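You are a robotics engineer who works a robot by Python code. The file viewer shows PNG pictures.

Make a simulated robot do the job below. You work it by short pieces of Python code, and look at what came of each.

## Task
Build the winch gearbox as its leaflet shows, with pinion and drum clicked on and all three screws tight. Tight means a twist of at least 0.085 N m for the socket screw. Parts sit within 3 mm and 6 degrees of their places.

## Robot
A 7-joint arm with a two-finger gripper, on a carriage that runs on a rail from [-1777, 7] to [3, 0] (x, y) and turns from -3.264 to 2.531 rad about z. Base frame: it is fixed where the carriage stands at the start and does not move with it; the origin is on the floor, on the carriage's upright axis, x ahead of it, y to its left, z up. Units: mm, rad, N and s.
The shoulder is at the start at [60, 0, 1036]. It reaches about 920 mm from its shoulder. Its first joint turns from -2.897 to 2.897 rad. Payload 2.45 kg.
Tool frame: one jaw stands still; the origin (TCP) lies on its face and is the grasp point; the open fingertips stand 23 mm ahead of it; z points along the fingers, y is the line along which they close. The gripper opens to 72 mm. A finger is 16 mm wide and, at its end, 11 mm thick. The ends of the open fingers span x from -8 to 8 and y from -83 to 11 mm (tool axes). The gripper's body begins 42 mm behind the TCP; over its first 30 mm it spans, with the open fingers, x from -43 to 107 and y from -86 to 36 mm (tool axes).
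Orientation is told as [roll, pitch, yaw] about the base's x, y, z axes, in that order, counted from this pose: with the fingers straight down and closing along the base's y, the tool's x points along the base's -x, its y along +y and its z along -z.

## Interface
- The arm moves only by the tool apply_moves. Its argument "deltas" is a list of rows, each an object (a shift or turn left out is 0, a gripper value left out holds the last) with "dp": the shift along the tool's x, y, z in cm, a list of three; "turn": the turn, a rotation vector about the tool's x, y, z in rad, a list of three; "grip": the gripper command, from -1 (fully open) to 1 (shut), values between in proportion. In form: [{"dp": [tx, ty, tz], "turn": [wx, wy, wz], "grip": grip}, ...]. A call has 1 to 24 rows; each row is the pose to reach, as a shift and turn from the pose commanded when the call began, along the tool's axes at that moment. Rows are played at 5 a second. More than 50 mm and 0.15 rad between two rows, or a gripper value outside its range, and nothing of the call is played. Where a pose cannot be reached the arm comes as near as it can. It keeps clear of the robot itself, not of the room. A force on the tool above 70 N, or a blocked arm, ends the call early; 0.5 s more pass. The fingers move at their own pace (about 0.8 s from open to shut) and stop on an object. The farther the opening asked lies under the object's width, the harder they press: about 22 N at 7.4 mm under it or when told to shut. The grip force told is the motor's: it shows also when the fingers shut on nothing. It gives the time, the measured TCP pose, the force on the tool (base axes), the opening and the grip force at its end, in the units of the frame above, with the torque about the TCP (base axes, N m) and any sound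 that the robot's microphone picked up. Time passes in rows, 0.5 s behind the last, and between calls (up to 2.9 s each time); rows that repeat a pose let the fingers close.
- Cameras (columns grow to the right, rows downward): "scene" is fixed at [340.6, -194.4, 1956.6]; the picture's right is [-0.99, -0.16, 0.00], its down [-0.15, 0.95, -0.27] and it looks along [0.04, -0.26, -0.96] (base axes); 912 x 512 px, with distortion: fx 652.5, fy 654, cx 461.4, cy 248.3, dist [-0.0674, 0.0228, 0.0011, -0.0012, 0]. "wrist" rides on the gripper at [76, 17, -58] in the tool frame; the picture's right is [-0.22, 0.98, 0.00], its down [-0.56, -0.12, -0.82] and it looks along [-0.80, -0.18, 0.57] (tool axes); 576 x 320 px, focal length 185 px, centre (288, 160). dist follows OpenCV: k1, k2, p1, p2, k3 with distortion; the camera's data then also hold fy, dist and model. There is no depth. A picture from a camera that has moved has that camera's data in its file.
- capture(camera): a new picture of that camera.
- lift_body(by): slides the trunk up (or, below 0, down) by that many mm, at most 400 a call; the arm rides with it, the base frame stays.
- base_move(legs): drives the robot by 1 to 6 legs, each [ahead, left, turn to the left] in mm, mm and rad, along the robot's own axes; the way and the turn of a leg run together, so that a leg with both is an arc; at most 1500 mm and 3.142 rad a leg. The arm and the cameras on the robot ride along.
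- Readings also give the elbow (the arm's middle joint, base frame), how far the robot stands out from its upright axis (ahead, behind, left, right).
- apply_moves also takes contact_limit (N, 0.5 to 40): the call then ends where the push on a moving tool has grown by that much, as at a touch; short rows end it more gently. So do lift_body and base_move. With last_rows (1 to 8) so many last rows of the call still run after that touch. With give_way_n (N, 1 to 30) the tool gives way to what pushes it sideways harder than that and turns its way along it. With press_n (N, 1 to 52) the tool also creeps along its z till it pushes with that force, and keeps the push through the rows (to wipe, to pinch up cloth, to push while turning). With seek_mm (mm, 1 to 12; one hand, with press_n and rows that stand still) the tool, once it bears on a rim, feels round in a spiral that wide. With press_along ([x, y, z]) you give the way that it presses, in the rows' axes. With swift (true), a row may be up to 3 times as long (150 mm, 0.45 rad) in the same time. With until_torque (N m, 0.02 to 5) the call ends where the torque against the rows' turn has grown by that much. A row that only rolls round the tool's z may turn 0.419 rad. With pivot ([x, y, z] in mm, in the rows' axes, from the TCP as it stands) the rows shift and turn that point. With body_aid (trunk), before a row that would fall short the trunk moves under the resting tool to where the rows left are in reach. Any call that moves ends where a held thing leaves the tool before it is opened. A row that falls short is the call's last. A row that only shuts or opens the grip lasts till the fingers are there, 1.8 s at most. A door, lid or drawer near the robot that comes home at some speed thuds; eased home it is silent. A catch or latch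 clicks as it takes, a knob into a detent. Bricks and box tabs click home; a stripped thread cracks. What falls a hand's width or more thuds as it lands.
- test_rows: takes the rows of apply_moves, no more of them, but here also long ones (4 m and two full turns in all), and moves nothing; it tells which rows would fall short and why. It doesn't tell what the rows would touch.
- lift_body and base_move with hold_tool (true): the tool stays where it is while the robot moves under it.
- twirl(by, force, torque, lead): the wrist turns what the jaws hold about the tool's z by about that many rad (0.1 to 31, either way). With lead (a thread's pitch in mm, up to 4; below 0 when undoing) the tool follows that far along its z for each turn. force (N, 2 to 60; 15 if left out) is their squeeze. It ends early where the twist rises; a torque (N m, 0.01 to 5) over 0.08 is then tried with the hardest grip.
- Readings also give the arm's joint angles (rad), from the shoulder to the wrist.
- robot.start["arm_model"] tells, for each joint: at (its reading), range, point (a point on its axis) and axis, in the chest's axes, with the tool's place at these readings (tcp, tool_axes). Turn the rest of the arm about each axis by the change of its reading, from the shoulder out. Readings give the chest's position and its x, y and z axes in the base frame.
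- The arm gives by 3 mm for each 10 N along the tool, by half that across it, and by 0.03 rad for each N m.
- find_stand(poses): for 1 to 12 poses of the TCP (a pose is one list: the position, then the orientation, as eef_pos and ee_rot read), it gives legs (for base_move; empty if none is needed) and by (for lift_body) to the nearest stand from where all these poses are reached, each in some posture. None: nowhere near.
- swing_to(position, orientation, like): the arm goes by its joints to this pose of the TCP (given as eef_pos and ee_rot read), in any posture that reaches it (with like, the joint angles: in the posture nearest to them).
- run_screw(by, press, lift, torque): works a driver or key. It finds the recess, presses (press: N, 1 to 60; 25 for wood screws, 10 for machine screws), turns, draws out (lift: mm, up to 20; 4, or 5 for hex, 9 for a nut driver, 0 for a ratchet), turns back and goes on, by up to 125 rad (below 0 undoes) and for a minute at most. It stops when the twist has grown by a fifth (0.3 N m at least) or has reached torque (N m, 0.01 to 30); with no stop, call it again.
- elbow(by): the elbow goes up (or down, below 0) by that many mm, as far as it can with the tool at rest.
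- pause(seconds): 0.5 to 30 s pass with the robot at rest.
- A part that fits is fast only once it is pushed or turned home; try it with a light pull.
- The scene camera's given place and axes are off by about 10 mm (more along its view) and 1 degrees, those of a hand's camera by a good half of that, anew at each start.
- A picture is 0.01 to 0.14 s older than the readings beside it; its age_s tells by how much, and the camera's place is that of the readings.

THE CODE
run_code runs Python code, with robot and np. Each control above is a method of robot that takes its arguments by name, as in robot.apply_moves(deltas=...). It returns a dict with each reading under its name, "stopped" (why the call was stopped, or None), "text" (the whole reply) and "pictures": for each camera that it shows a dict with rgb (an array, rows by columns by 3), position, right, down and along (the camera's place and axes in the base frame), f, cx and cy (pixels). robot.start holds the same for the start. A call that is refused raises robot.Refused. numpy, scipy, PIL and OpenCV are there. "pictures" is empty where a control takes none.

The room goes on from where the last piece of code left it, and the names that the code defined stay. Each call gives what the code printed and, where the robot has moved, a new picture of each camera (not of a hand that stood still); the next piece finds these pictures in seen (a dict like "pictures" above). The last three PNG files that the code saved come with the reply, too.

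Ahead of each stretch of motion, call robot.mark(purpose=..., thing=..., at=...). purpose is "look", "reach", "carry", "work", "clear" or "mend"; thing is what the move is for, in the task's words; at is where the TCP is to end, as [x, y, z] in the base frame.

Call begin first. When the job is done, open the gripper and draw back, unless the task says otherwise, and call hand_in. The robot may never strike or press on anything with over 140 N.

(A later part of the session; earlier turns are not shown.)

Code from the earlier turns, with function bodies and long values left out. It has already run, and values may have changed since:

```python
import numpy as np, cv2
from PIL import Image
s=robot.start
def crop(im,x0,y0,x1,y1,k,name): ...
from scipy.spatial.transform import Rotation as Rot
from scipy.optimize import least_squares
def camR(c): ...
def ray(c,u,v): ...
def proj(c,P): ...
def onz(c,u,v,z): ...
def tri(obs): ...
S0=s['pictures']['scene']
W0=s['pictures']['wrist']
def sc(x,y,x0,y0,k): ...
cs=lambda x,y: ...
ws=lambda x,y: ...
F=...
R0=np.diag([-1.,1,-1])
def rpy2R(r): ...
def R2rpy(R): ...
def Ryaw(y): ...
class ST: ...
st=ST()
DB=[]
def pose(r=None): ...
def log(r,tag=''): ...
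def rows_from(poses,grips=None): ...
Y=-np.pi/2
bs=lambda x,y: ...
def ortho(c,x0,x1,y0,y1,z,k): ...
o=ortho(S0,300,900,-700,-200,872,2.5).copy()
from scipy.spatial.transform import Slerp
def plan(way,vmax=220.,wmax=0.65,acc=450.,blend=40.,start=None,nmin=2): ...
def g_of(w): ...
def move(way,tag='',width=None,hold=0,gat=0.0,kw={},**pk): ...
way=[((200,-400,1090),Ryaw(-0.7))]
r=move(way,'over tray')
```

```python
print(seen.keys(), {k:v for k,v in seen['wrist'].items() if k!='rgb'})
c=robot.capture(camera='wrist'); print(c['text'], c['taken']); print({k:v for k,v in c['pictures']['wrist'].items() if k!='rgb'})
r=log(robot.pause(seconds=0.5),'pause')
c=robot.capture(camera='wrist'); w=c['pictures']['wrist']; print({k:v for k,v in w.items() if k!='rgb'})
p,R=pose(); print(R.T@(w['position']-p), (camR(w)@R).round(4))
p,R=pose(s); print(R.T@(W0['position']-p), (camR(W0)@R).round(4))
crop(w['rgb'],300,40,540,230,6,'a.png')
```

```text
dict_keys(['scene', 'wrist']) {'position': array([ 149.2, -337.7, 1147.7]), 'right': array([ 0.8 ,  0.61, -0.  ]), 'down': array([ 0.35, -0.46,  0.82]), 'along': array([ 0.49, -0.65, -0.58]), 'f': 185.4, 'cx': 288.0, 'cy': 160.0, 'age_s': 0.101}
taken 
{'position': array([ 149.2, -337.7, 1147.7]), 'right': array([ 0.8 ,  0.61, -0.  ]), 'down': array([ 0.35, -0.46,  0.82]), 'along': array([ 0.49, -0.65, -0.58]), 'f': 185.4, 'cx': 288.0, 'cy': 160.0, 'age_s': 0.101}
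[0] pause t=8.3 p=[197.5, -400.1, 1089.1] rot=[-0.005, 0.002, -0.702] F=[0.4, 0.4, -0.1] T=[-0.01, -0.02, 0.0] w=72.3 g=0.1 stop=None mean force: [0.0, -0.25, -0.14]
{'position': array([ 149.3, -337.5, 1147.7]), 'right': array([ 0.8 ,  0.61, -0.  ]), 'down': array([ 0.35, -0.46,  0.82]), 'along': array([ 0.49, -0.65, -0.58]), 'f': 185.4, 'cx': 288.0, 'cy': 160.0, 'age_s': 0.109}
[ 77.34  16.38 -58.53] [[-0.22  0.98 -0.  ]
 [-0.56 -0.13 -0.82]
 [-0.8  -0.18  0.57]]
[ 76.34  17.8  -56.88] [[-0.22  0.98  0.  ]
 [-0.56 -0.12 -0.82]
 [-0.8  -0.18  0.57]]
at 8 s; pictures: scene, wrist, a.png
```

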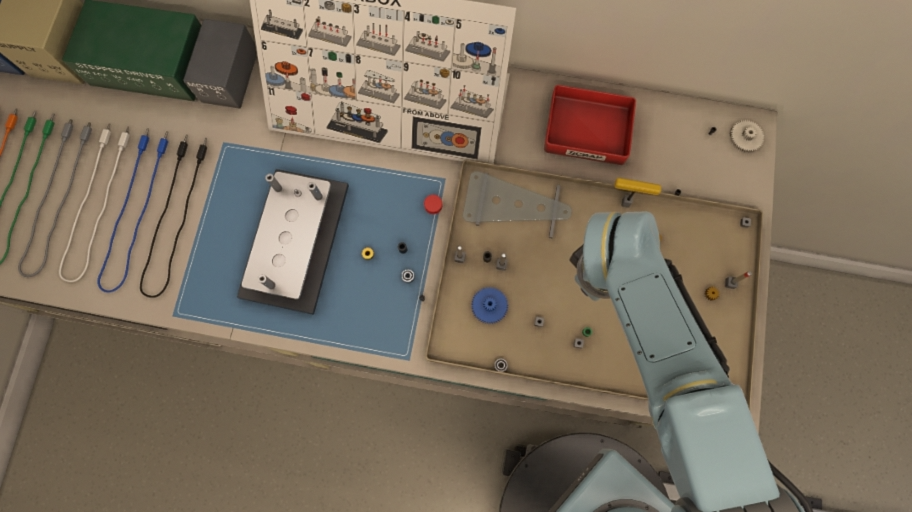

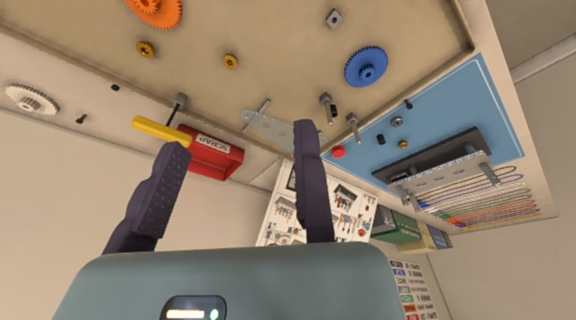

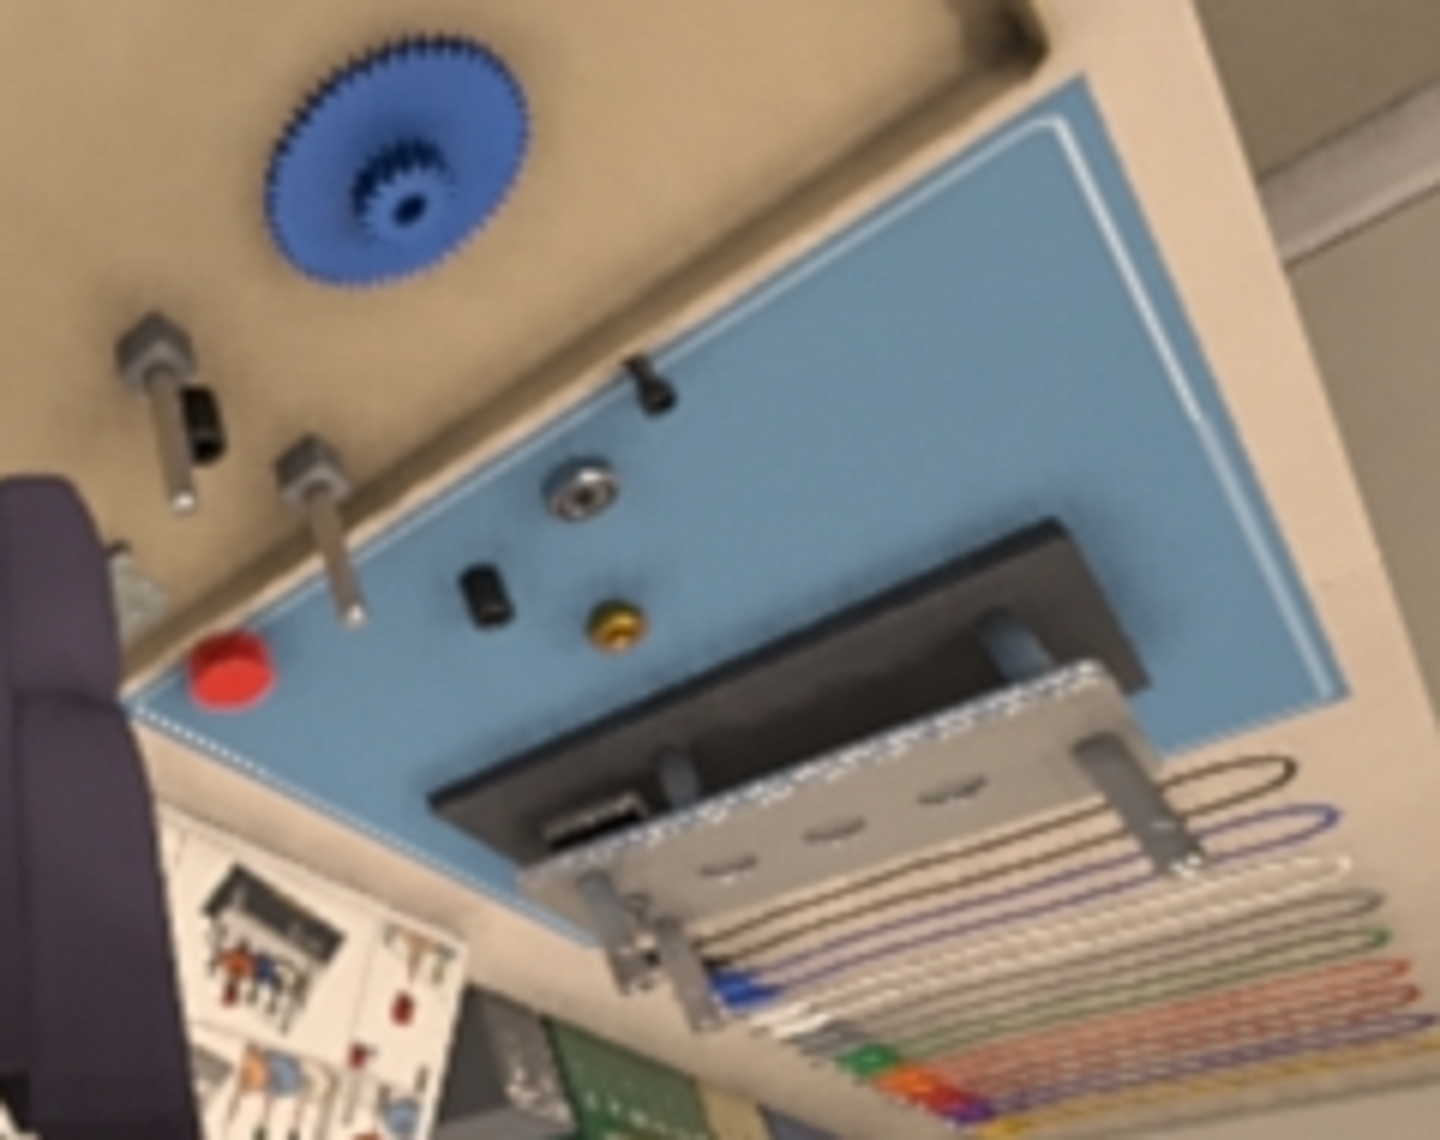

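```python
np.set_printoptions(precision=3,suppress=True,linewidth=160)
V={}
def snap(tag,scene=True):
    w=robot.capture(camera='wrist')['pictures']['wrist']
    sp=robot.capture(camera='scene')['pictures']['scene'] if scene else None
    p,R=pose(); V[tag]=dict(w=w,s=sp,p=p,R=R,width=st.r['width'])
    return V[tag]
V['v0']=dict(w=W0,s=S0,p=pose(s)[0],R=pose(s)[1],width=72.3)
snap('v1')
def log(r,tag=''):
    st.r=r
    extra=[l for l in r['text'].split('\n') if not any(l.startswith(k) for k in ['time','eef_pos','ee_rot','contact_force','torque:','width','grip_force','joint angles','elbow','trunk travel','robot x','stands out','chest','joints allow'])]
    print(f"{tag} t={r['time']} p={r['eef_pos']} rot={r['ee_rot']} F={r['contact_force']} T={r['torque']} w={r['width']} g={r['grip_force']} stop={r['stopped']}",' | '.join(extra))
    return r
way=[((590,-350,1030),Ryaw(-0.48))]
print(robot.test_rows(deltas=rows_from(plan(way)))['text'])
r=move(way,'to base',hold=1); print(r['joint angles'],r['elbow'],r['chest position'])
v=snap('v2')
for k,v in V.items():
    print(k,v['R'].T@(v['w']['position']-v['p']), (camR(v['w'])@v['R']).round(4).ravel())
Image.fromarray(v['w']['rgb']).resize((1728,960),Image.BICUBIC).save('a.png')
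Image.fromarray(V['v1']['w']['rgb']).resize((1728,960),Image.BICUBIC).save('b.png')
```

```text
every row is in reach
to base t=11.2 p=[590.3, -349.3, 1032.0] rot=[0.001, -0.005, -0.484] F=[-0.8, 0.7, -0.7] T=[-0.06, 0.0, 0.03] w=72.3 g=0.0 stop=None 
[-0.106, 0.777, -0.108, 1.18, -0.318, 1.401, -0.496] [329.7, -179.5, 1295.7] [-0.3, -0.4, 1035.8]
v0 [ 76.343  17.8   -56.876] [-0.218  0.976  0.001 -0.561 -0.124 -0.818 -0.798 -0.179  0.575]
v1 [ 77.344  16.381 -58.528] [-0.216  0.976 -0.003 -0.56  -0.126 -0.818 -0.799 -0.176  0.575]
v2 [ 74.922  18.252 -56.657] [-0.219  0.976  0.001 -0.562 -0.125 -0.818 -0.798 -0.179  0.575]
at 11 s; pictures: scene, wrist, a.png, b.png
```

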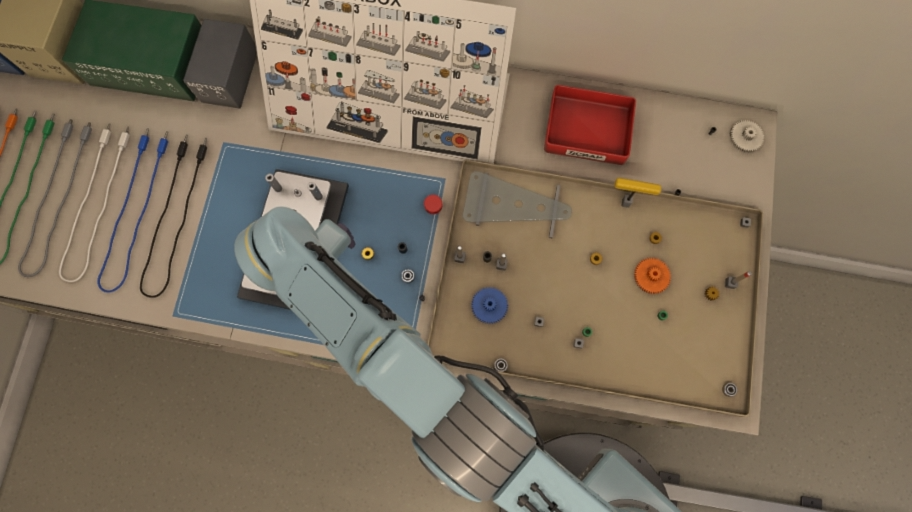

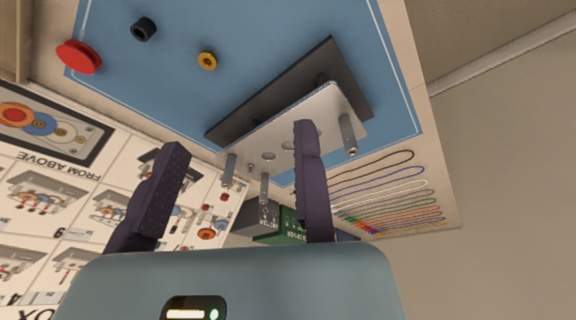

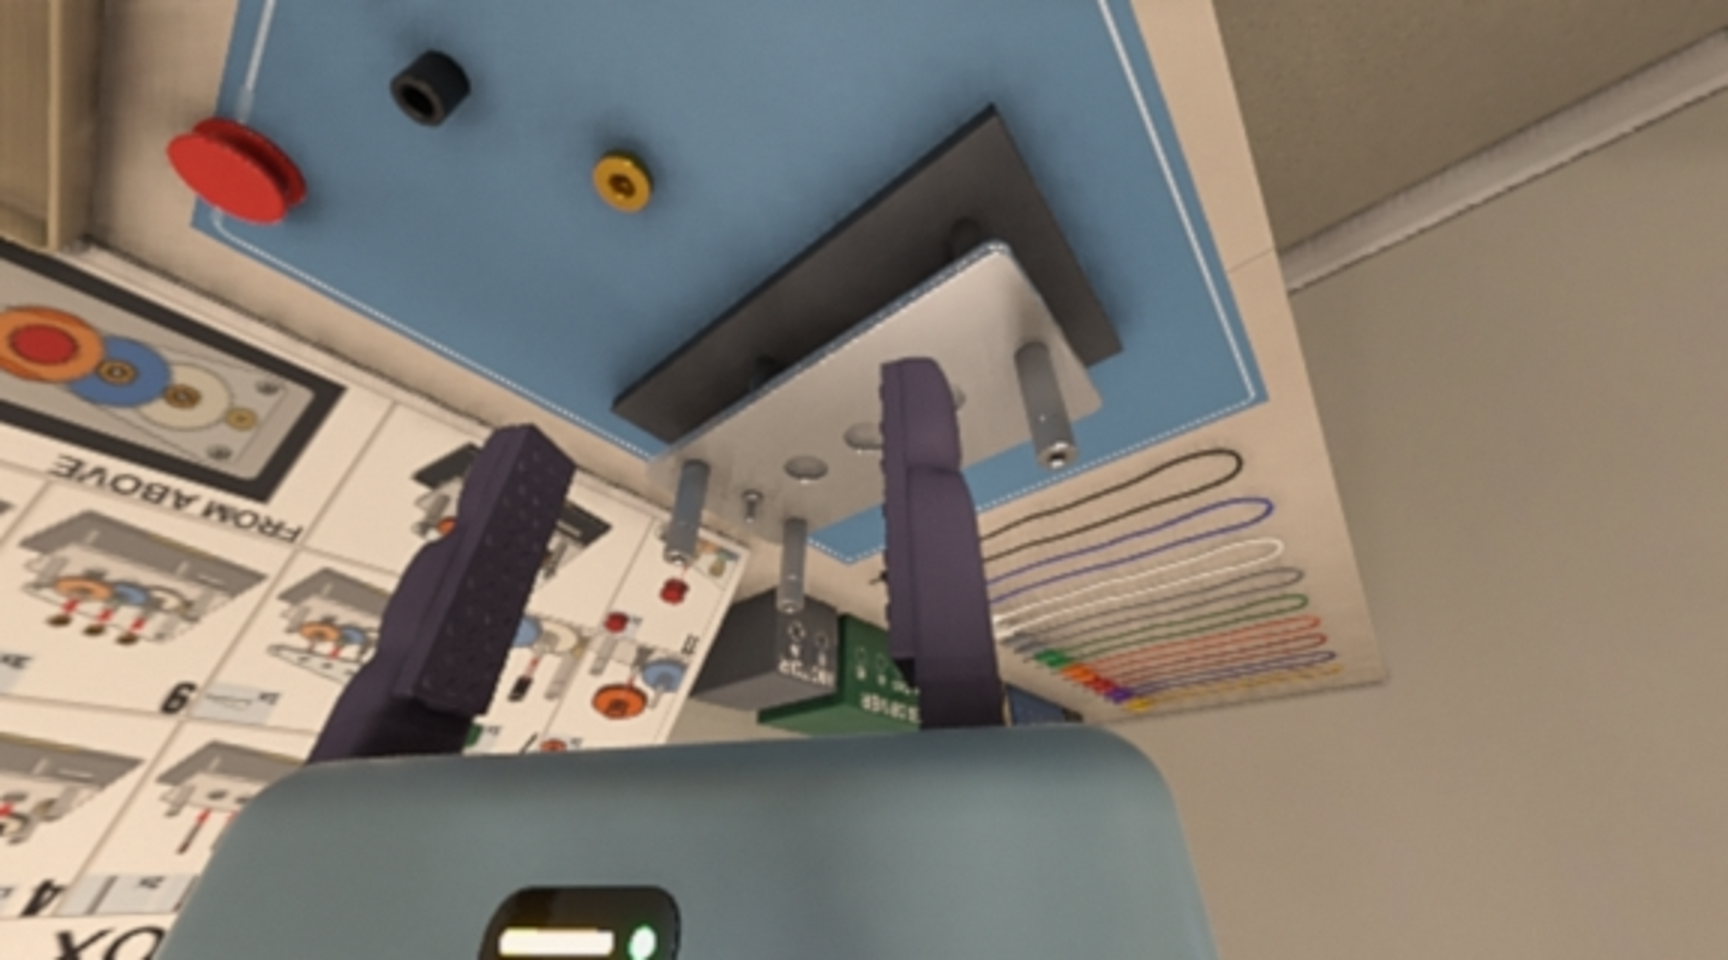

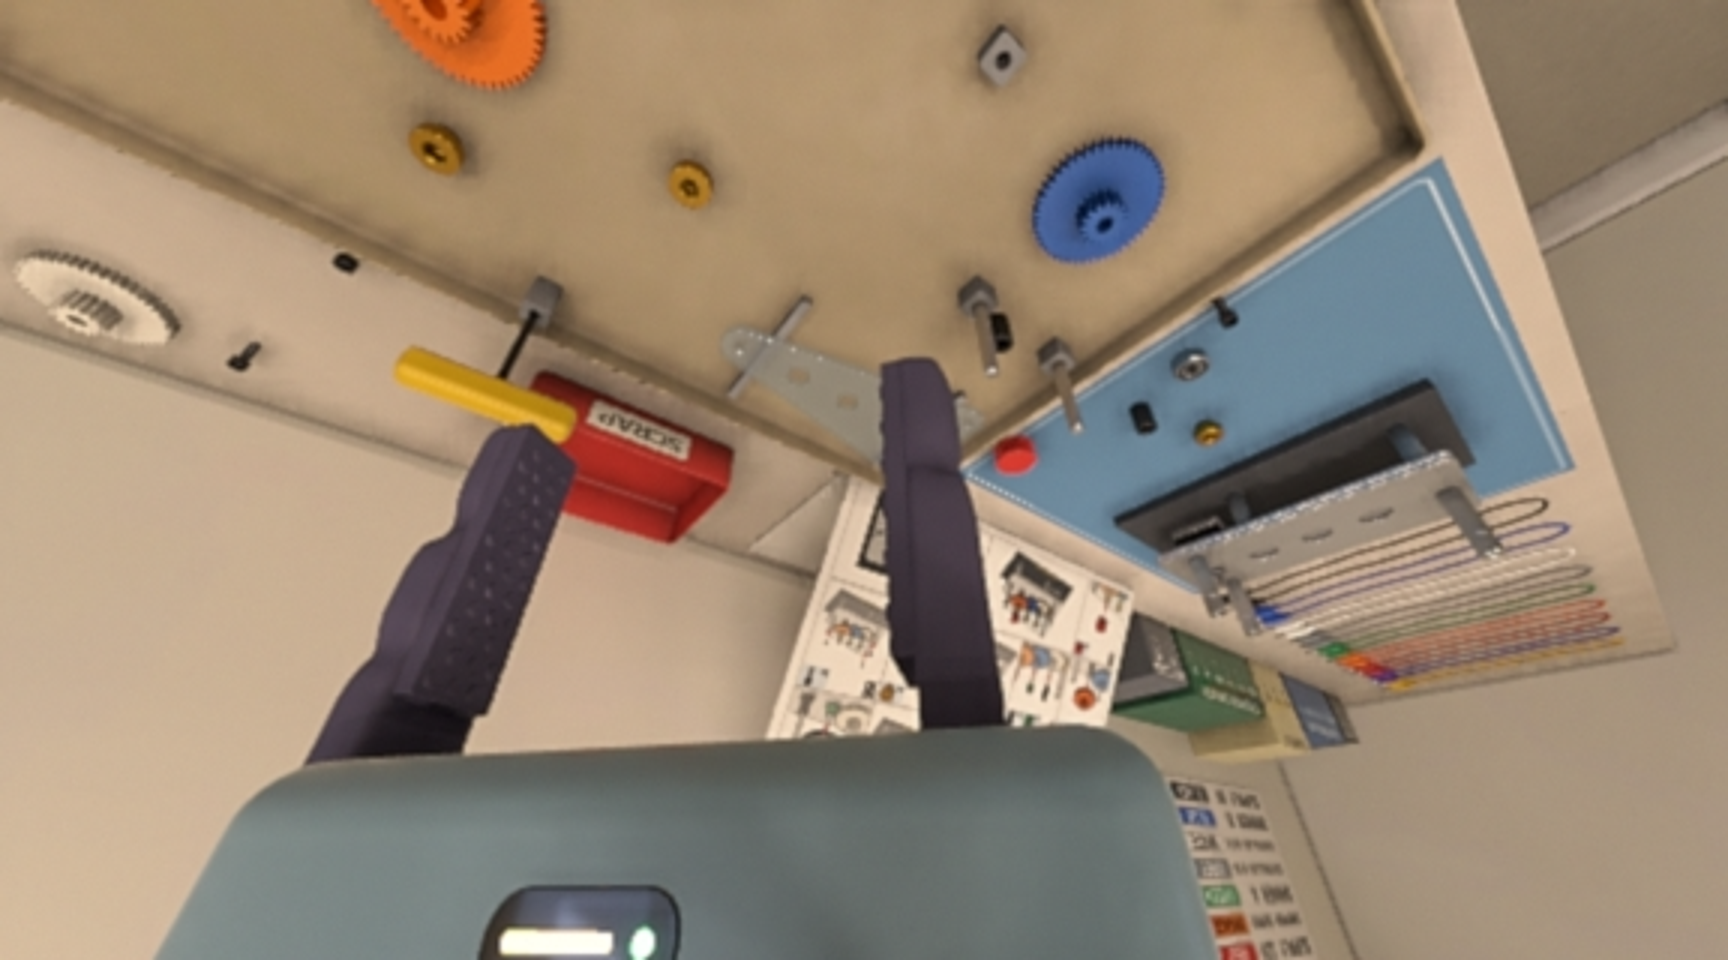

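```python
w3=lambda x,y:(x/3-0.5,y/3-0.5)
OBS={}
def ob(view,name,uv,sig=1.0): OBS[(view,name)]=(np.array(uv,float),sig)
for k,(a,b) in F.items():
    if k in('scr1tip','traycorner','traycorner2'): continue
    ob('S',k,a,0.5); ob('v0',k,b,0.7)
for k,uv in dict(white=(80,320),scr1head=(238,363),scr2=(345,263),bush1=(435,151),bush2=(690,187),orange=(434,8),h3=(1003,60),blue=(1103,224),sh2=(991,369),sh1=(1076,428),drum=(1015,458),brgC=(1191,367),bush3=(1209,435),blk1=(1145,428),mat3=(1442,157),mat4=(1574,466),dark3=(1430,385),dark2=(1116,521),dark4=(1474,462),postN=(1492,551)).items(): ob('v1',k,w3(*uv),0.7)
for k,uv in dict(drum=(228,178),blk1=(418,97),bush3=(621,184),mat2=(191,225),mat4=(1267,398),mat1=(850,564),dark3=(994,111),dark2=(613,407),dark4=(1122,348),postN=(1058,460),postR=(679,557),postL=(790,607),seat1=(806,469)).items(): ob('v2',k,w3(*uv),0.7)
for k,uv in dict(dark2=(890,265),dark3=(718,915),dark4=(337,835),postL=(497,238),postR=(708,279),postN=(461,742),mat1=(268,62),mat2=(1378,243),mat3=(1198,1150),mat4=(14,928),seat1=(608,427),bush3=(988,616),blk1=(1160,581),brgC=(1189,727)).items(): ob('S',k,bs(*uv),0.5)
ob('S','h3',cs(478,965),0.5); ob('v0','h3',ws(1225,706),0.7)
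# nominal wrist mount in tool frame
Mp=np.mean([v['R'].T@(v['w']['position']-v['p']) for v in V.values()],0); MR=camR(W0)@pose(s)[1]
MR=Rot.from_matrix(np.mean([camR(v['w'])@v['R'] for v in V.values()],0)).as_matrix()
print(Mp)
TC=dict(position=np.array([76.,17,-58]),right=MR[0],down=MR[1],along=MR[2],f=185.4,cx=288.,cy=160.)
print(proj(TC,[[8,0,23],[8,11,23],[8,-72.3,23],[-8,-72.3,23],[0,0,0]])*3+1.5)
def corr(c,x):
    R=camR(c); Rn=Rot.from_rotvec(x[3:6]).as_matrix()@R
    d=dict(c); d['position']=c['position']+R.T@x[:3]; d['right'],d['down'],d['along']=Rn; return d
CAL=dict(w=np.zeros(6),s=np.zeros(6))
def cam(view,xw=None,xs=None):
    if view=='S': return corr(S0,CAL['s'] if xs is None else xs)
    return corr(V[view]['w'],CAL['w'] if xw is None else xw)
PTS={}
def BA(extra=None,show=True):
    names=sorted({n for (v,n) in OBS if sum(1 for (v2,n2) in OBS if n2==n)>=2})
    P0=np.array([tri([(cam(v),*OBS[(v,n2)][0]) for (v,n2) in OBS if n2==n])[0] for n in names])
    views=sorted({v for v,n in OBS}); idx={n:i for i,n in enumerate(names)}
    tab={v:([idx[n] for (v2,n) in OBS if v2==v and n in idx],np.array([OBS[(v2,n)][0] for (v2,n) in OBS if v2==v and n in idx]),np.array([OBS[(v2,n)][1] for (v2,n) in OBS if v2==v and n in idx])) for v in views}
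    def f(x):
        P=x[12:].reshape(-1,3); out=[x[:3]/4,x[3:6]/0.008,x[6:9]/10,x[9:12]/0.017]
        for v in views:
            i,uv,sg=tab[v]
            if len(i): out.append(((proj(cam(v,x[:6],x[6:12]),P[i])-uv)/sg[:,None]).ravel())
        if extra: out.append(extra(x,{n:P[i] for n,i in idx.items()}))
        return np.concatenate(out)
    sol=least_squares(f,np.r_[CAL['w'],CAL['s'],P0.ravel()],loss='soft_l1',x_scale='jac')
    x=sol.x; CAL['w']=x[:6];CAL['s']=x[6:12]
    cov=np.linalg.inv(sol.jac.T@sol.jac); sd=np.sqrt(np.diag(cov))
    for n,i in idx.items(): PTS[n]=x[12+3*i:15+3*i]
    if show:
        print('w',x[:6],sd[:6]);print('s',x[6:12],sd[6:12])
        for n,i in idx.items(): print(n,PTS[n].round(1),sd[12+3*i:15+3*i].round(1),{v:tuple((proj(cam(v),PTS[n])[0]-OBS[(v,n)][0]).round(1).tolist()) for (v,n2) in OBS if n2==n})
BA()
print(proj(corr(TC,CAL['w']),[[8,0,23],[8,11,23],[8,-72.3,23],[-8,-72.3,23],[0,0,0]])*3+1.5)
```

```text
[ 76.203  17.478 -57.354]
[[855.769 342.383]
 [914.16  332.197]
 [520.68  400.839]
 [569.639 447.345]
 [865.084 466.143]]
w [-3.615 -3.319 -2.284  0.002 -0.006 -0.004] [2.199 4.38  3.224 0.003 0.002 0.003]
s [ 3.442  0.968 -8.49   0.015  0.01   0.016] [7.084 6.791 5.279 0.006 0.006 0.002]
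blk1 [ 493.7 -456.8  882.5] [1.3 2.4 5.5] {'v1': (0.3, -0.6), 'v2': (-0.0, 0.4), 'S': (0.2, 0.1)}
blue [ 329.2 -385.1  886.6] [1.7 2.1 5.6] {'S': (-0.0, -0.1), 'v0': (-0.2, 0.3), 'v1': (0.0, -0.2)}
brgA [ -86.9 -313.5  876.7] [1.4 1.6 5.7] {'S': (-0.0, 0.0), 'v0': (-0.0, 0.0)}
brgC [ 475.7 -410.7  871.7] [1.8 2.3 5.8] {'v1': (0.0, -0.0), 'S': (0.0, -0.0)}
bush1 [  63.2 -550.5  878.2] [1.6 1.7 5.7] {'S': (-0.0, -0.1), 'v0': (0.4, -0.1), 'v1': (-0.1, -0.0)}
bush2 [ 161.6 -495.7  878.5] [1.6 1.9 5.8] {'S': (0.0, -0.1), 'v0': (0.3, -0.0), 'v1': (-0.0, -0.0)}
bush3 [ 551.2 -436.3  876. ] [1.5 2.5 5.6] {'v1': (0.1, 0.1), 'v2': (0.1, -0.2), 'S': (0.0, -0.2)}
dark2 [ 614.1 -556.2  873. ] [1.8 3.  5.7] {'v1': (-0.6, 0.4), 'v2': (-0.2, -0.2), 'S': (-0.3, 0.2)}
dark3 [ 620.3 -318.4  874.4] [1.9 2.2 5.8] {'v1': (0.3, -0.1), 'v2': (-0.6, -0.1), 'S': (-0.3, 0.0)}
dark4 [ 754.5 -322.   876.7] [2.6 2.4 5.8] {'v1': (0.1, -0.3), 'v2': (0.1, 0.1), 'S': (0.0, -0.1)}
drum [ 456.5 -544.3  876.4] [1.4 2.5 5.4] {'S': (0.4, 0.0), 'v0': (0.2, -0.7), 'v1': (0.4, 0.3), 'v2': (0.1, 0.2)}
green1 [  36.7 -417.9  874.7] [1.6 1.6 5.8] {'S': (-0.0, 0.1), 'v0': (-0.2, 0.0)}
green2 [ 159.7 -368.8  874.5] [1.6 1.8 5.9] {'S': (-0.0, 0.0), 'v0': (-0.1, 0.0)}
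h2 [ 171.  -347.1  873.8] [1.6 1.8 5.9] {'S': (0.0, -0.1), 'v0': (0.2, -0.0)}
h3 [ 242.3 -371.4  875. ] [1.6 2.  5.9] {'v1': (-0.3, -0.2), 'S': (-0.1, -0.0), 'v0': (0.2, 0.5)}
holder [ -93.9 -608.6  876.2] [1.5 1.5 5.8] {'S': (-0.0, 0.0), 'v0': (-0.0, 0.0)}
mat1 [ 860.5 -597.5  865.5] [3.5 4.  6.4] {'v2': (-0.4, -0.0), 'S': (-0.1, 0.1)}
mat2 [ 444.8 -598.7  862.4] [1.5 2.6 5.5] {'v2': (0.0, 0.0), 'S': (0.0, 0.0)}
mat3 [ 445.2 -270.5  865.3] [1.7 2.1 5.6] {'v1': (-0.1, 0.3), 'S': (0.0, 0.3)}
mat4 [ 862.4 -271.9  863.7] [3.3 2.4 6. ] {'v1': (-0.5, 0.3), 'v2': (0.4, -0.1), 'S': (0.0, 0.0)}
orange [  61.2 -484.   888.8] [1.6 1.6 5.8] {'S': (-0.0, -0.2), 'v0': (-0.4, 0.3), 'v1': (0.2, -0.4)}
pinion [ -43.2 -469.8  879.8] [1.5 1.5 5.7] {'S': (0.0, -0.0), 'v0': (0.1, -0.0)}
postL [ 717.4 -510.7  972.4] [2.  3.  5.5] {'v2': (0.2, 0.0), 'S': (0.1, -0.0)}
postN [ 686.9 -345.9  972. ] [2.1 2.4 5.5] {'v1': (-0.0, 1.0), 'v2': (-0.1, -0.4), 'S': (-0.1, 0.0)}
postR [ 646.4 -509.2  970.4] [1.7 2.9 5.5] {'v2': (-0.0, -0.0), 'S': (-0.0, 0.0)}
redtip [ -75.1 -494.3  947.6] [1.4 1.4 5.6] {'S': (-0.1, 0.1), 'v0': (-0.2, 0.0)}
scr1head [ -20.9 -771.8  881.3] [1.7 1.7 5.8] {'S': (0.1, 0.1), 'v0': (-0.2, 0.2), 'v1': (0.3, -0.1)}
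scr2 [  34.2 -638.1  885.3] [1.6 1.6 5.7] {'S': (0.1, 0.0), 'v0': (0.1, 0.0), 'v1': (0.1, 0.0)}
seat1 [ 682.9 -467.9  920.6] [2.  2.9 5.8] {'v2': (0.1, 0.0), 'S': (0.1, -0.0)}
sh1 [ 393.4 -457.9  934.9] [1.8 2.3 5.6] {'S': (0.1, -0.2), 'v0': (0.3, -0.1), 'v1': (0.4, -0.2)}
sh2 [ 320.3 -458.2  933.4] [1.8 2.1 5.7] {'S': (-0.0, 0.1), 'v0': (-0.2, -0.5), 'v1': (0.0, 0.4)}
white [ -88.2 -778.4  883.5] [1.6 1.4 5.7] {'S': (-0.1, -0.1), 'v0': (-0.1, 0.1), 'v1': (-0.1, -0.2)}
[[871.169 361.422]
 [928.588 351.683]
 [539.468 417.684]
 [585.829 461.723]
 [882.066 483.744]]
at 11 s; pictures: none, as the robot has not moved
```

```python
def tcp_for(center,R,off):
    """TCP such that the world point `center` lies at `off` in the tool frame"""
    return np.array(center,float)-R@np.array(off,float)
Rg=Ryaw(-0.48)
tgt=tcp_for([687,-346,972],Rg,[0,-14,36])
way=[((tgt[0]-25,tgt[1]+10,1022),Rg),(tgt,Rg)]
print(tgt,robot.test_rows(deltas=rows_from(plan(way)))['text'])
r=move(way,'over post',width=34,hold=1); print(r['joint angles'],r['elbow'],r['chest position'])
v=snap('v3')
def big(view,name='a.png',box=(0,0,576,320),k=3,pts=None,circ=None):
    im=V[view]['w']['rgb']; x0,y0,x1,y1=box
    o=np.array(Image.fromarray(im[y0:y1,x0:x1]).resize((int((x1-x0)*k),int((y1-y0)*k)),Image.BICUBIC))
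    c=cam(view); T=lambda uv:((uv+0.5-[x0,y0])*k)
    if pts is not None:
        for q in T(proj(c,pts)): cv2.drawMarker(o,(int(q[0]),int(q[1])),(255,0,255),cv2.MARKER_CROSS,10,1)
    for (C,rad) in (circ or []):
        a=np.linspace(0,2*np.pi,48,endpoint=False)
        for q in T(proj(c,np.array(C)+rad*np.stack([np.cos(a),np.sin(a),0*a],1))): cv2.circle(o,(int(q[0]),int(q[1])),1,(0,255,0),-1)
    Image.fromarray(o).save(name)
big('v3',pts=[PTS['postN'],PTS['postL'],PTS['postR'],PTS['seat1'],PTS['dark2'],PTS['dark3'],PTS['dark4'],PTS['bush3']])
big('v3','b.png',(190,20,370,250),6)
```

```text
[ 693.465 -333.582 1008.   ] every row is in reach
over post t=13.1 p=[695.0, -333.8, 1009.1] rot=[0.0, 0.001, -0.475] F=[-0.1, -0.2, 0.5] T=[-0.01, 0.02, 0.0] w=34.1 g=0.1 stop=None 
[-0.171, 1.154, -0.134, 0.457, -0.468, 1.862, -0.585] [403.1, -190.4, 1165.1] [-0.2, -0.5, 1035.8]
at 13 s; pictures: scene, wrist, a.png, b.png
```

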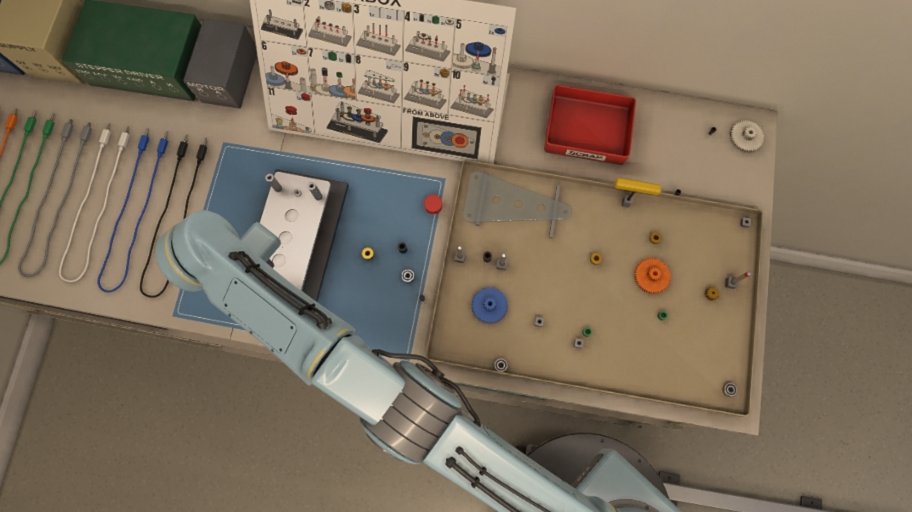

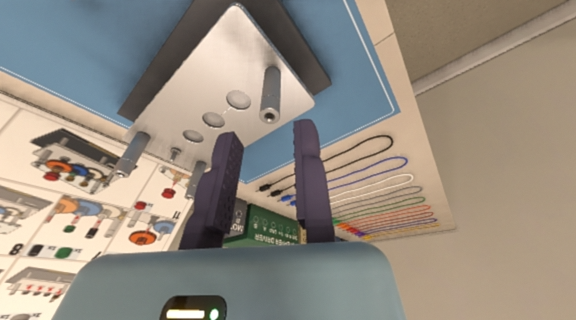

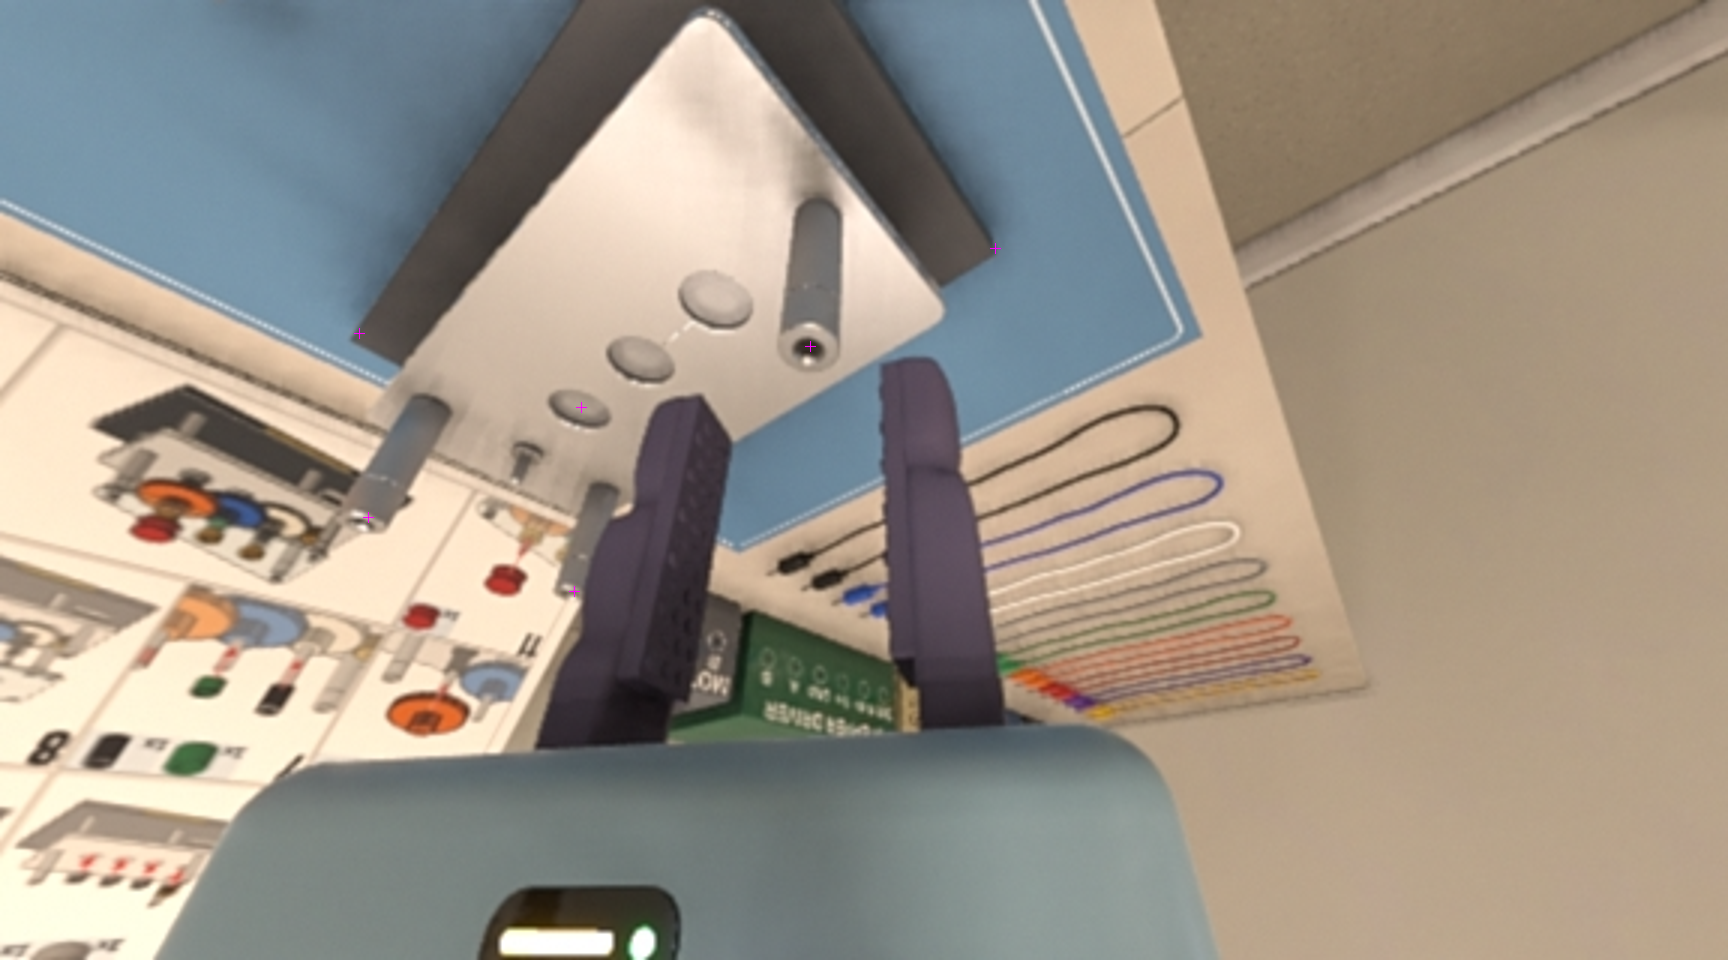

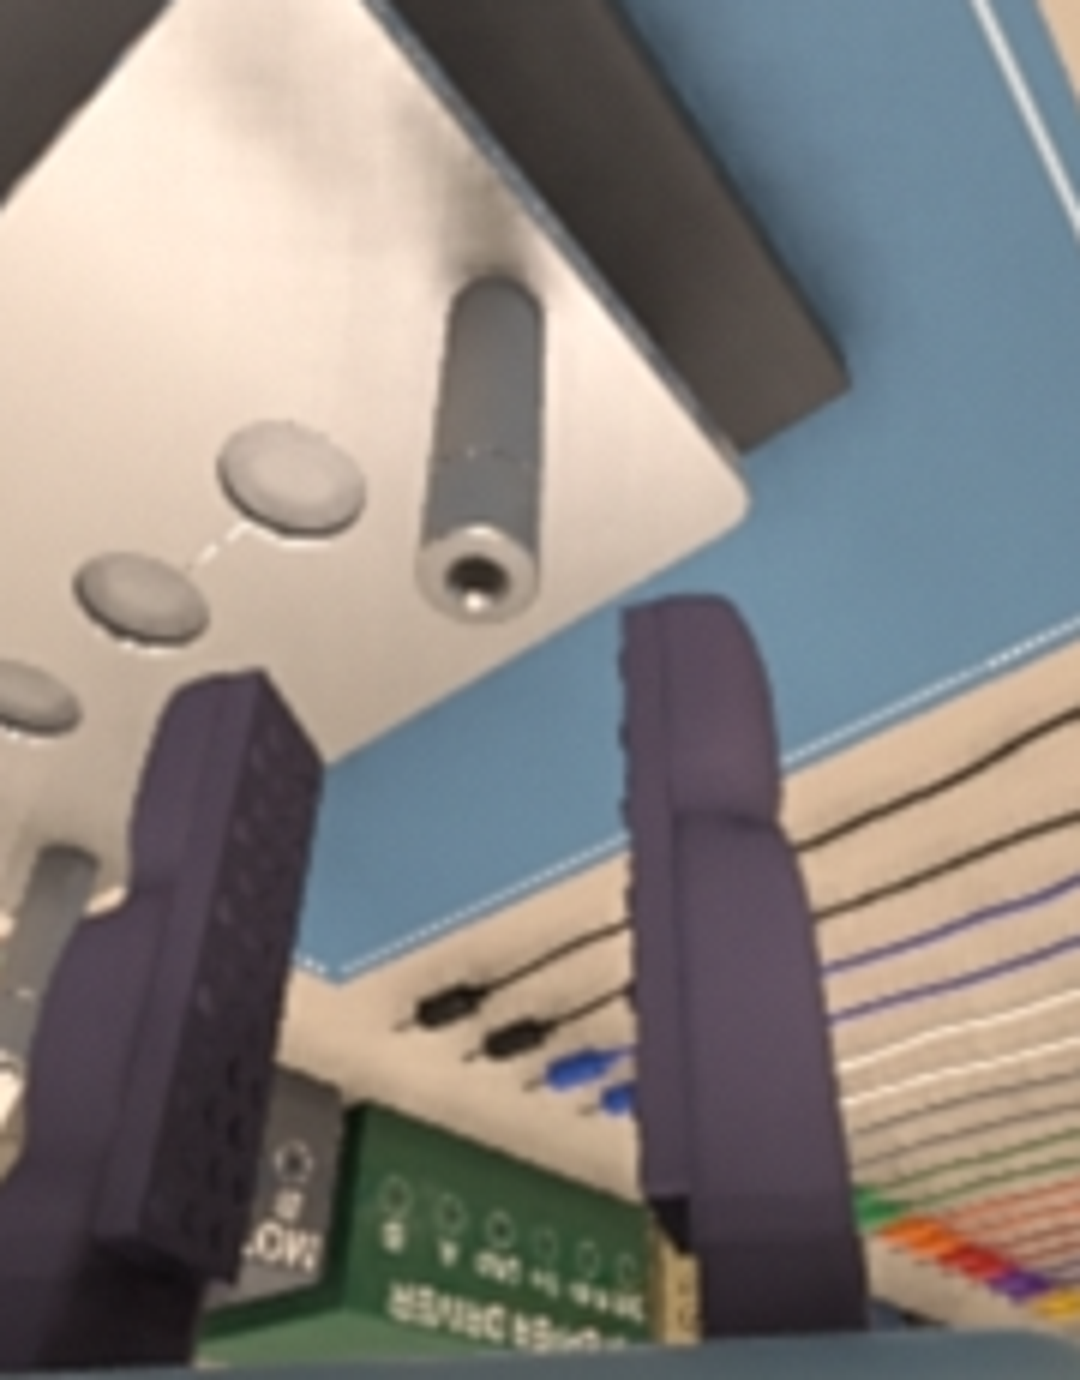

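```python
AM=s['arm_model']
def FK(q,chest,axes):
    p=np.array(AM['tcp'],float); R=np.array(AM['tool_axes'],float).T
    for i in range(6,-1,-1):
        a=np.array(AM['axis'][i]);a=a/np.linalg.norm(a); Q=Rot.from_rotvec(a*(q[i]-AM['at'][i])).as_matrix(); o=np.array(AM['point'][i])
        p=o+Q@(p-o); R=Q@R
    A=np.array(axes).T
    return np.array(chest)+A@p, A@R
ax=[[0.837,-0.5472,0],[0.5472,0.837,0],[0,0,1]]
Q={'v0':(s['joint angles'],s['chest position'],s['chest axes']),'v1':([0.333,0.185,-0.314,2.014,-0.237,1.117,-0.862],[-0.1,-0.6,1035.8],ax),'v2':([-0.106,0.777,-0.108,1.18,-0.318,1.401,-0.496],[-0.3,-0.4,1035.8],ax),'v3':(r['joint angles'],r['chest position'],r['chest axes'])}
for k in Q:
    p,R=FK(*Q[k]); w=V[k]['w']; print(k,'reading-FK',V[k]['p']-p,' cam in FK tool',R.T@(w['position']-p),(camR(w)@R).round(4).ravel(),'rot',Rot.from_matrix(R.T@V[k]['R']).as_rotvec())
z6=lambda x,y: sc(x,y,190,20,6)
for k,uv in dict(postN=z6(478,573),seat3=z6(292,478),seat2=z6(141,599),seat1=w3(580,409),postR=w3(363,520),postL=w3(571,591),dark2=w3(353,340),dark4=z6(851,384),mat4=w3(1201,336),mat1=z6(338,982)).items(): ob('v3',k,uv,0.6)
ob('S','seat2',bs(576,539),0.5); ob('S','seat3',bs(544,652),0.5)
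```

```text
v0 reading-FK [0.433 0.232 0.3  ]  cam in FK tool [ 75.91   18.004 -57.185] [-0.217  0.976  0.001 -0.561 -0.124 -0.818 -0.798 -0.178  0.575] rot [-0.  0. -0.]
v1 reading-FK [ 0.076 -0.225 -0.685]  cam in FK tool [ 77.134  16.571 -57.762] [-0.218  0.976 -0.    -0.56  -0.125 -0.819 -0.799 -0.179  0.574] rot [ 0.003 -0.     0.002]
v2 reading-FK [-0.878  0.284  0.517]  cam in FK tool [ 75.866  18.031 -57.15 ] [-0.219  0.976 -0.001 -0.561 -0.127 -0.818 -0.798 -0.179  0.575] rot [-0.002 -0.001  0.001]
v3 reading-FK [-0.271 -0.636 -0.835]  cam in FK tool [ 76.572  16.92  -58.519] [-0.22   0.976 -0.001 -0.559 -0.127 -0.819 -0.799 -0.18   0.574] rot [ 0.001 -0.001  0.002]
at 13 s; pictures: none, as the robot has not moved
```

```python
MP=np.array([76.4,17.4,-57.65]); MR=Rot.from_matrix(np.array([[-0.2185,0.976,0],[-0.5603,-0.1255,-0.8187],[-0.7988,-0.179,0.5745]])).as_matrix()
TC=dict(position=MP,right=MR[0],down=MR[1],along=MR[2],f=185.4,cx=288.,cy=160.)
FKB=np.array([-0.15,-0.1,-0.15])
def fuse(pf,Rf,pr,Rr,w=None):
    Rs=[Rf,Rr];ws_=[0.5,0.2]
    if w is not None: Rs.append(camR(w).T@MR); ws_.append(0.4)
    R=Rot.from_matrix(np.array(Rs)).mean(weights=ws_).as_matrix()
    if w is None: return 0.7*(pf+FKB)+0.3*pr,R
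    return 0.56*(pf+FKB)+0.24*pr+0.2*(w['position']-R@MP),R
for k in Q:
    V[k]['p'],V[k]['R']=fuse(*FK(*Q[k]),V[k]['p'],V[k]['R'],V[k]['w'])
def rawpose(r): return np.array(r['eef_pos'],float),rpy2R(r['ee_rot'])
def pose(r=None):
    r=r or st.r
    return fuse(*FK(r['joint angles'],r['chest position'],r['chest axes']),*rawpose(r))
def snap(tag,scene=True):
    w=robot.capture(camera='wrist')['pictures']['wrist']; r=st.r
    sp=robot.capture(camera='scene')['pictures']['scene'] if scene else None
    p,R=fuse(*FK(r['joint angles'],r['chest position'],r['chest axes']),*rawpose(r),w)
    V[tag]=dict(w=w,s=sp,p=p,R=R,width=r['width'],r=r); return V[tag]
def cam(view,xw=None,xs=None,dv=None):
    if view=='S': return corr(S0,CAL['s'] if xs is None else xs)
    t=corr(TC,CAL['w'] if xw is None else xw)
    if view=='T': return t
    v=V[view]; dv=v.get('dv',np.zeros(6)) if dv is None else dv
    p=v['p']+dv[:3]; R=Rot.from_rotvec(dv[3:]).as_matrix()@v['R']
    d=dict(t); d['position']=p+R@t['position']; d['right'],d['down'],d['along']=camR(t)@R.T; return d
FING=[(1,0,None,(293.2,120.7)),(1,1,34.1,(233.2,131.2)),(-1,1,34.1,(243.3,147.5)),(1,1,72.3,(175.2,141.2)),(-1,1,72.3,(191.5,154.2))]
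CAL['f']=np.array([8,0.5,23.])
def BA(show=True,only=None):
    cnt={}
    for (v,n) in OBS: cnt[n]=cnt.get(n,0)+1
    names=sorted(n for n in cnt if cnt[n]>=2)
    P0=np.array([tri([(cam(v),*OBS[(v,n2)][0]) for (v,n2) in OBS if n2==n])[0] for n in names])
    views=sorted({v for v,n in OBS}); idx={n:i for i,n in enumerate(names)}; wv=[v for v in views if v!='S']
    tab={v:([idx[n] for (v2,n) in OBS if v2==v and n in idx],np.array([OBS[(v2,n)][0] for (v2,n) in OBS if v2==v and n in idx]),np.array([OBS[(v2,n)][1] for (v2,n) in OBS if v2==v and n in idx])) for v in views}
    o=15+6*len(wv)
    def f(x):
        P=x[o:].reshape(-1,3); D=x[15:o].reshape(-1,6); a,dl,zt=x[12:15]
        out=[x[:3]/4,x[3:6]/0.008,x[6:9]/10,x[9:12]/0.017,(x[12:15]-[8,0.5,23])/[0.4,0.6,0.5],(D/[.3,.3,.3,.0008,.0008,.0008]).ravel()]
        fp=[[sx*a,(-w_-dl) if mv else dl,zt] for sx,mv,w_,uv in FING]
        out.append(((proj(cam('T',x[:6]),fp)-np.array([q[3] for q in FING]))/0.4).ravel())
        for v in views:
            i,uv,sg=tab[v]
            if len(i): out.append(((proj(cam(v,x[:6],x[6:12],None if v=='S' else D[wv.index(v)]),P[i])-uv)/(0.6*sg[:,None])).ravel())
        return np.concatenate(out)
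    sol=least_squares(f,np.r_[CAL['w'],CAL['s'],CAL['f'],np.zeros(6*len(wv)),P0.ravel()],loss='soft_l1',x_scale='jac')
    x=sol.x; CAL['w']=x[:6];CAL['s']=x[6:12];CAL['f']=x[12:15]
    for i,v in enumerate(wv): V[v]['dv']=x[15+6*i:21+6*i]
    sd=np.sqrt(np.diag(np.linalg.inv(sol.jac.T@sol.jac)))
    for n,i in idx.items(): PTS[n]=x[o+3*i:o+3+3*i]
    print('w',x[:6],sd[:6]);print('s',x[6:12],sd[6:12]);print('f',x[12:15],sd[12:15],'fing res',(sol.fun[15+6*len(wv):15+6*len(wv)+2*len(FING)]*0.4).round(1))
    if show:
        for n,i in idx.items():
            if only is None or n in only: print(n,PTS[n].round(1),sd[o+3*i:o+3+3*i].round(1),{v:tuple((proj(cam(v),PTS[n])[0]-OBS[(v,n)][0]).round(1).tolist()) for (v,n2) in OBS if n2==n})
BA()
print('post in tool',V['v3']['R'].T@(PTS['postN']-V['v3']['p']))
```

```text
w [-4.73  -4.038  2.26   0.001 -0.007 -0.006] [0.275 0.524 1.025 0.002 0.002 0.002]
s [ 8.425  1.667 -4.019  0.012  0.015  0.014] [3.954 4.447 1.405 0.004 0.003 0.001]
f [ 7.692  0.909 22.955] [0.192 0.265 0.501] fing res [-0.   0.1 -0.5 -0.1  0.2 -0.2  0.4 -0.3 -0.1  1.1]
blk1 [ 495.  -459.6  879.6] [0.6 1.  1.4] {'v1': (0.2, -0.5), 'v2': (-0.0, 0.4), 'S': (0.3, 0.1)}
blue [ 330.5 -387.5  884. ] [0.8 0.9 1.6] {'S': (-0.0, -0.1), 'v0': (-0.3, 0.2), 'v1': (0.1, -0.2)}
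brgA [ -84.2 -315.5  873.2] [0.9 0.9 1.6] {'S': (-0.0, 0.0), 'v0': (-0.1, 0.0)}
brgC [ 477.  -413.4  868.7] [0.8 1.  1.8] {'v1': (0.0, -0.0), 'S': (0.0, -0.0)}
bush1 [  65.1 -552.2  875. ] [0.7 1.  1.7] {'S': (-0.1, -0.1), 'v0': (0.3, -0.1), 'v1': (-0.2, -0.0)}
bush2 [ 163.3 -497.6  875.7] [0.7 0.9 1.8] {'S': (-0.0, -0.0), 'v0': (0.2, -0.0), 'v1': (-0.1, 0.0)}
bush3 [ 552.4 -439.2  873.1] [0.6 1.  1.5] {'v1': (0.1, 0.2), 'v2': (0.2, -0.2), 'S': (0.1, -0.2)}
dark2 [ 615.2 -559.1  871.3] [0.7 1.2 1.5] {'v1': (-0.5, 0.9), 'v2': (-0.4, 0.4), 'S': (-0.3, 0.1), 'v3': (0.1, -0.9)}
dark3 [ 621.6 -321.4  871.5] [1.  0.9 1.9] {'v1': (0.3, -0.1), 'v2': (-0.5, -0.0), 'S': (-0.2, 0.0)}
dark4 [ 756.8 -325.1  873.4] [1.3 0.9 1.9] {'v1': (0.1, -0.3), 'v2': (0.2, 0.4), 'S': (-0.1, -0.1), 'v3': (-0.2, -0.2)}
drum [ 457.8 -547.   873.3] [0.7 1.1 1.4] {'S': (0.4, 0.1), 'v0': (0.0, -0.7), 'v1': (0.4, 0.4), 'v2': (0.1, 0.1)}
green1 [  38.9 -419.8  871.8] [0.8 0.9 1.7] {'S': (-0.0, 0.1), 'v0': (-0.2, 0.0)}
green2 [ 161.6 -370.9  872. ] [0.8 0.9 1.9] {'S': (-0.0, 0.1), 'v0': (-0.2, 0.0)}
h2 [ 172.9 -349.3  871.3] [0.8 0.9 1.9] {'S': (0.0, -0.0), 'v0': (0.1, -0.0)}
h3 [ 243.9 -373.7  872.8] [0.7 0.9 2.1] {'v1': (-0.2, -0.2), 'S': (-0.1, -0.1), 'v0': (0.0, 0.6)}
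holder [ -91.7 -610.   872.5] [0.9 1.1 1.8] {'S': (0.1, -0.0), 'v0': (0.1, -0.0)}
mat1 [ 863.4 -602.   861. ] [1.7 1.8 1.9] {'v2': (-0.4, -0.1), 'S': (-0.0, 0.0), 'v3': (0.1, 0.1)}
mat2 [ 446.1 -601.4  859.2] [0.6 1.2 1.5] {'v2': (0.0, 0.0), 'S': (0.0, 0.0)}
mat3 [ 446.7 -273.4  862.7] [0.8 0.9 1.6] {'v1': (-0.1, 0.2), 'S': (0.0, 0.2)}
mat4 [ 864.9 -275.2  860.7] [1.7 0.9 2. ] {'v1': (-0.5, 0.3), 'v2': (0.2, 0.3), 'S': (-0.0, -0.0), 'v3': (0.0, -0.3)}
orange [  63.2 -485.8  885.8] [0.8 1.  1.9] {'S': (-0.1, -0.2), 'v0': (-0.4, 0.3), 'v1': (0.1, -0.4)}
pinion [ -40.9 -471.5  876.5] [0.8 0.9 1.6] {'S': (0.0, -0.0), 'v0': (0.1, -0.0)}
postL [ 718.9 -514.4  968.2] [0.7 1.2 1.3] {'v2': (0.2, -0.6), 'S': (0.2, -0.0), 'v3': (0.1, 0.4)}
postN [ 688.5 -348.9  968. ] [0.8 0.9 1.3] {'v1': (-0.1, 0.5), 'v2': (0.0, -1.2), 'S': (-0.1, 0.1), 'v3': (-0.1, 0.1)}
postR [ 647.5 -512.3  967.2] [0.6 1.1 1.1] {'v2': (-0.0, -0.1), 'S': (-0.0, 0.0), 'v3': (-0.0, 0.0)}
redtip [ -72.9 -495.7  944.5] [0.8 0.9 1.4] {'S': (-0.1, 0.1), 'v0': (-0.1, 0.0)}
scr1head [ -19.1 -773.3  877.4] [0.9 1.3 1.9] {'S': (0.1, 0.1), 'v0': (-0.2, 0.1), 'v1': (0.3, -0.0)}
scr2 [  36.  -639.6  881.8] [0.8 1.  1.7] {'S': (0.1, 0.0), 'v0': (0.0, -0.0), 'v1': (0.1, 0.0)}
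seat1 [ 684.7 -471.4  916.6] [0.7 1.2 1.3] {'v2': (0.3, -0.2), 'S': (-0.0, -0.1), 'v3': (-0.1, 0.1)}
seat2 [ 685.7 -431.3  916.5] [0.7 1.2 1.5] {'v3': (0.1, 0.1), 'S': (0.1, 0.0)}
seat3 [ 687.2 -391.8  915.4] [0.8 1.2 1.8] {'v3': (0.0, 0.0), 'S': (0.1, 0.0)}
sh1 [ 394.3 -460.3  932.1] [0.8 1.  1.6] {'S': (0.1, -0.2), 'v0': (0.2, -0.1), 'v1': (0.4, -0.2)}
sh2 [ 321.4 -460.4  930.6] [0.8 0.9 1.7] {'S': (-0.0, 0.1), 'v0': (-0.3, -0.5), 'v1': (0.0, 0.3)}
white [ -86.3 -779.7  879.5] [0.9 1.2 1.8] {'S': (-0.1, -0.1), 'v0': (0.0, 0.0), 'v1': (-0.1, -0.1)}
post in tool [ -1.237 -16.769  41.856]
at 13 s; pictures: none, as the robot has not moved
```

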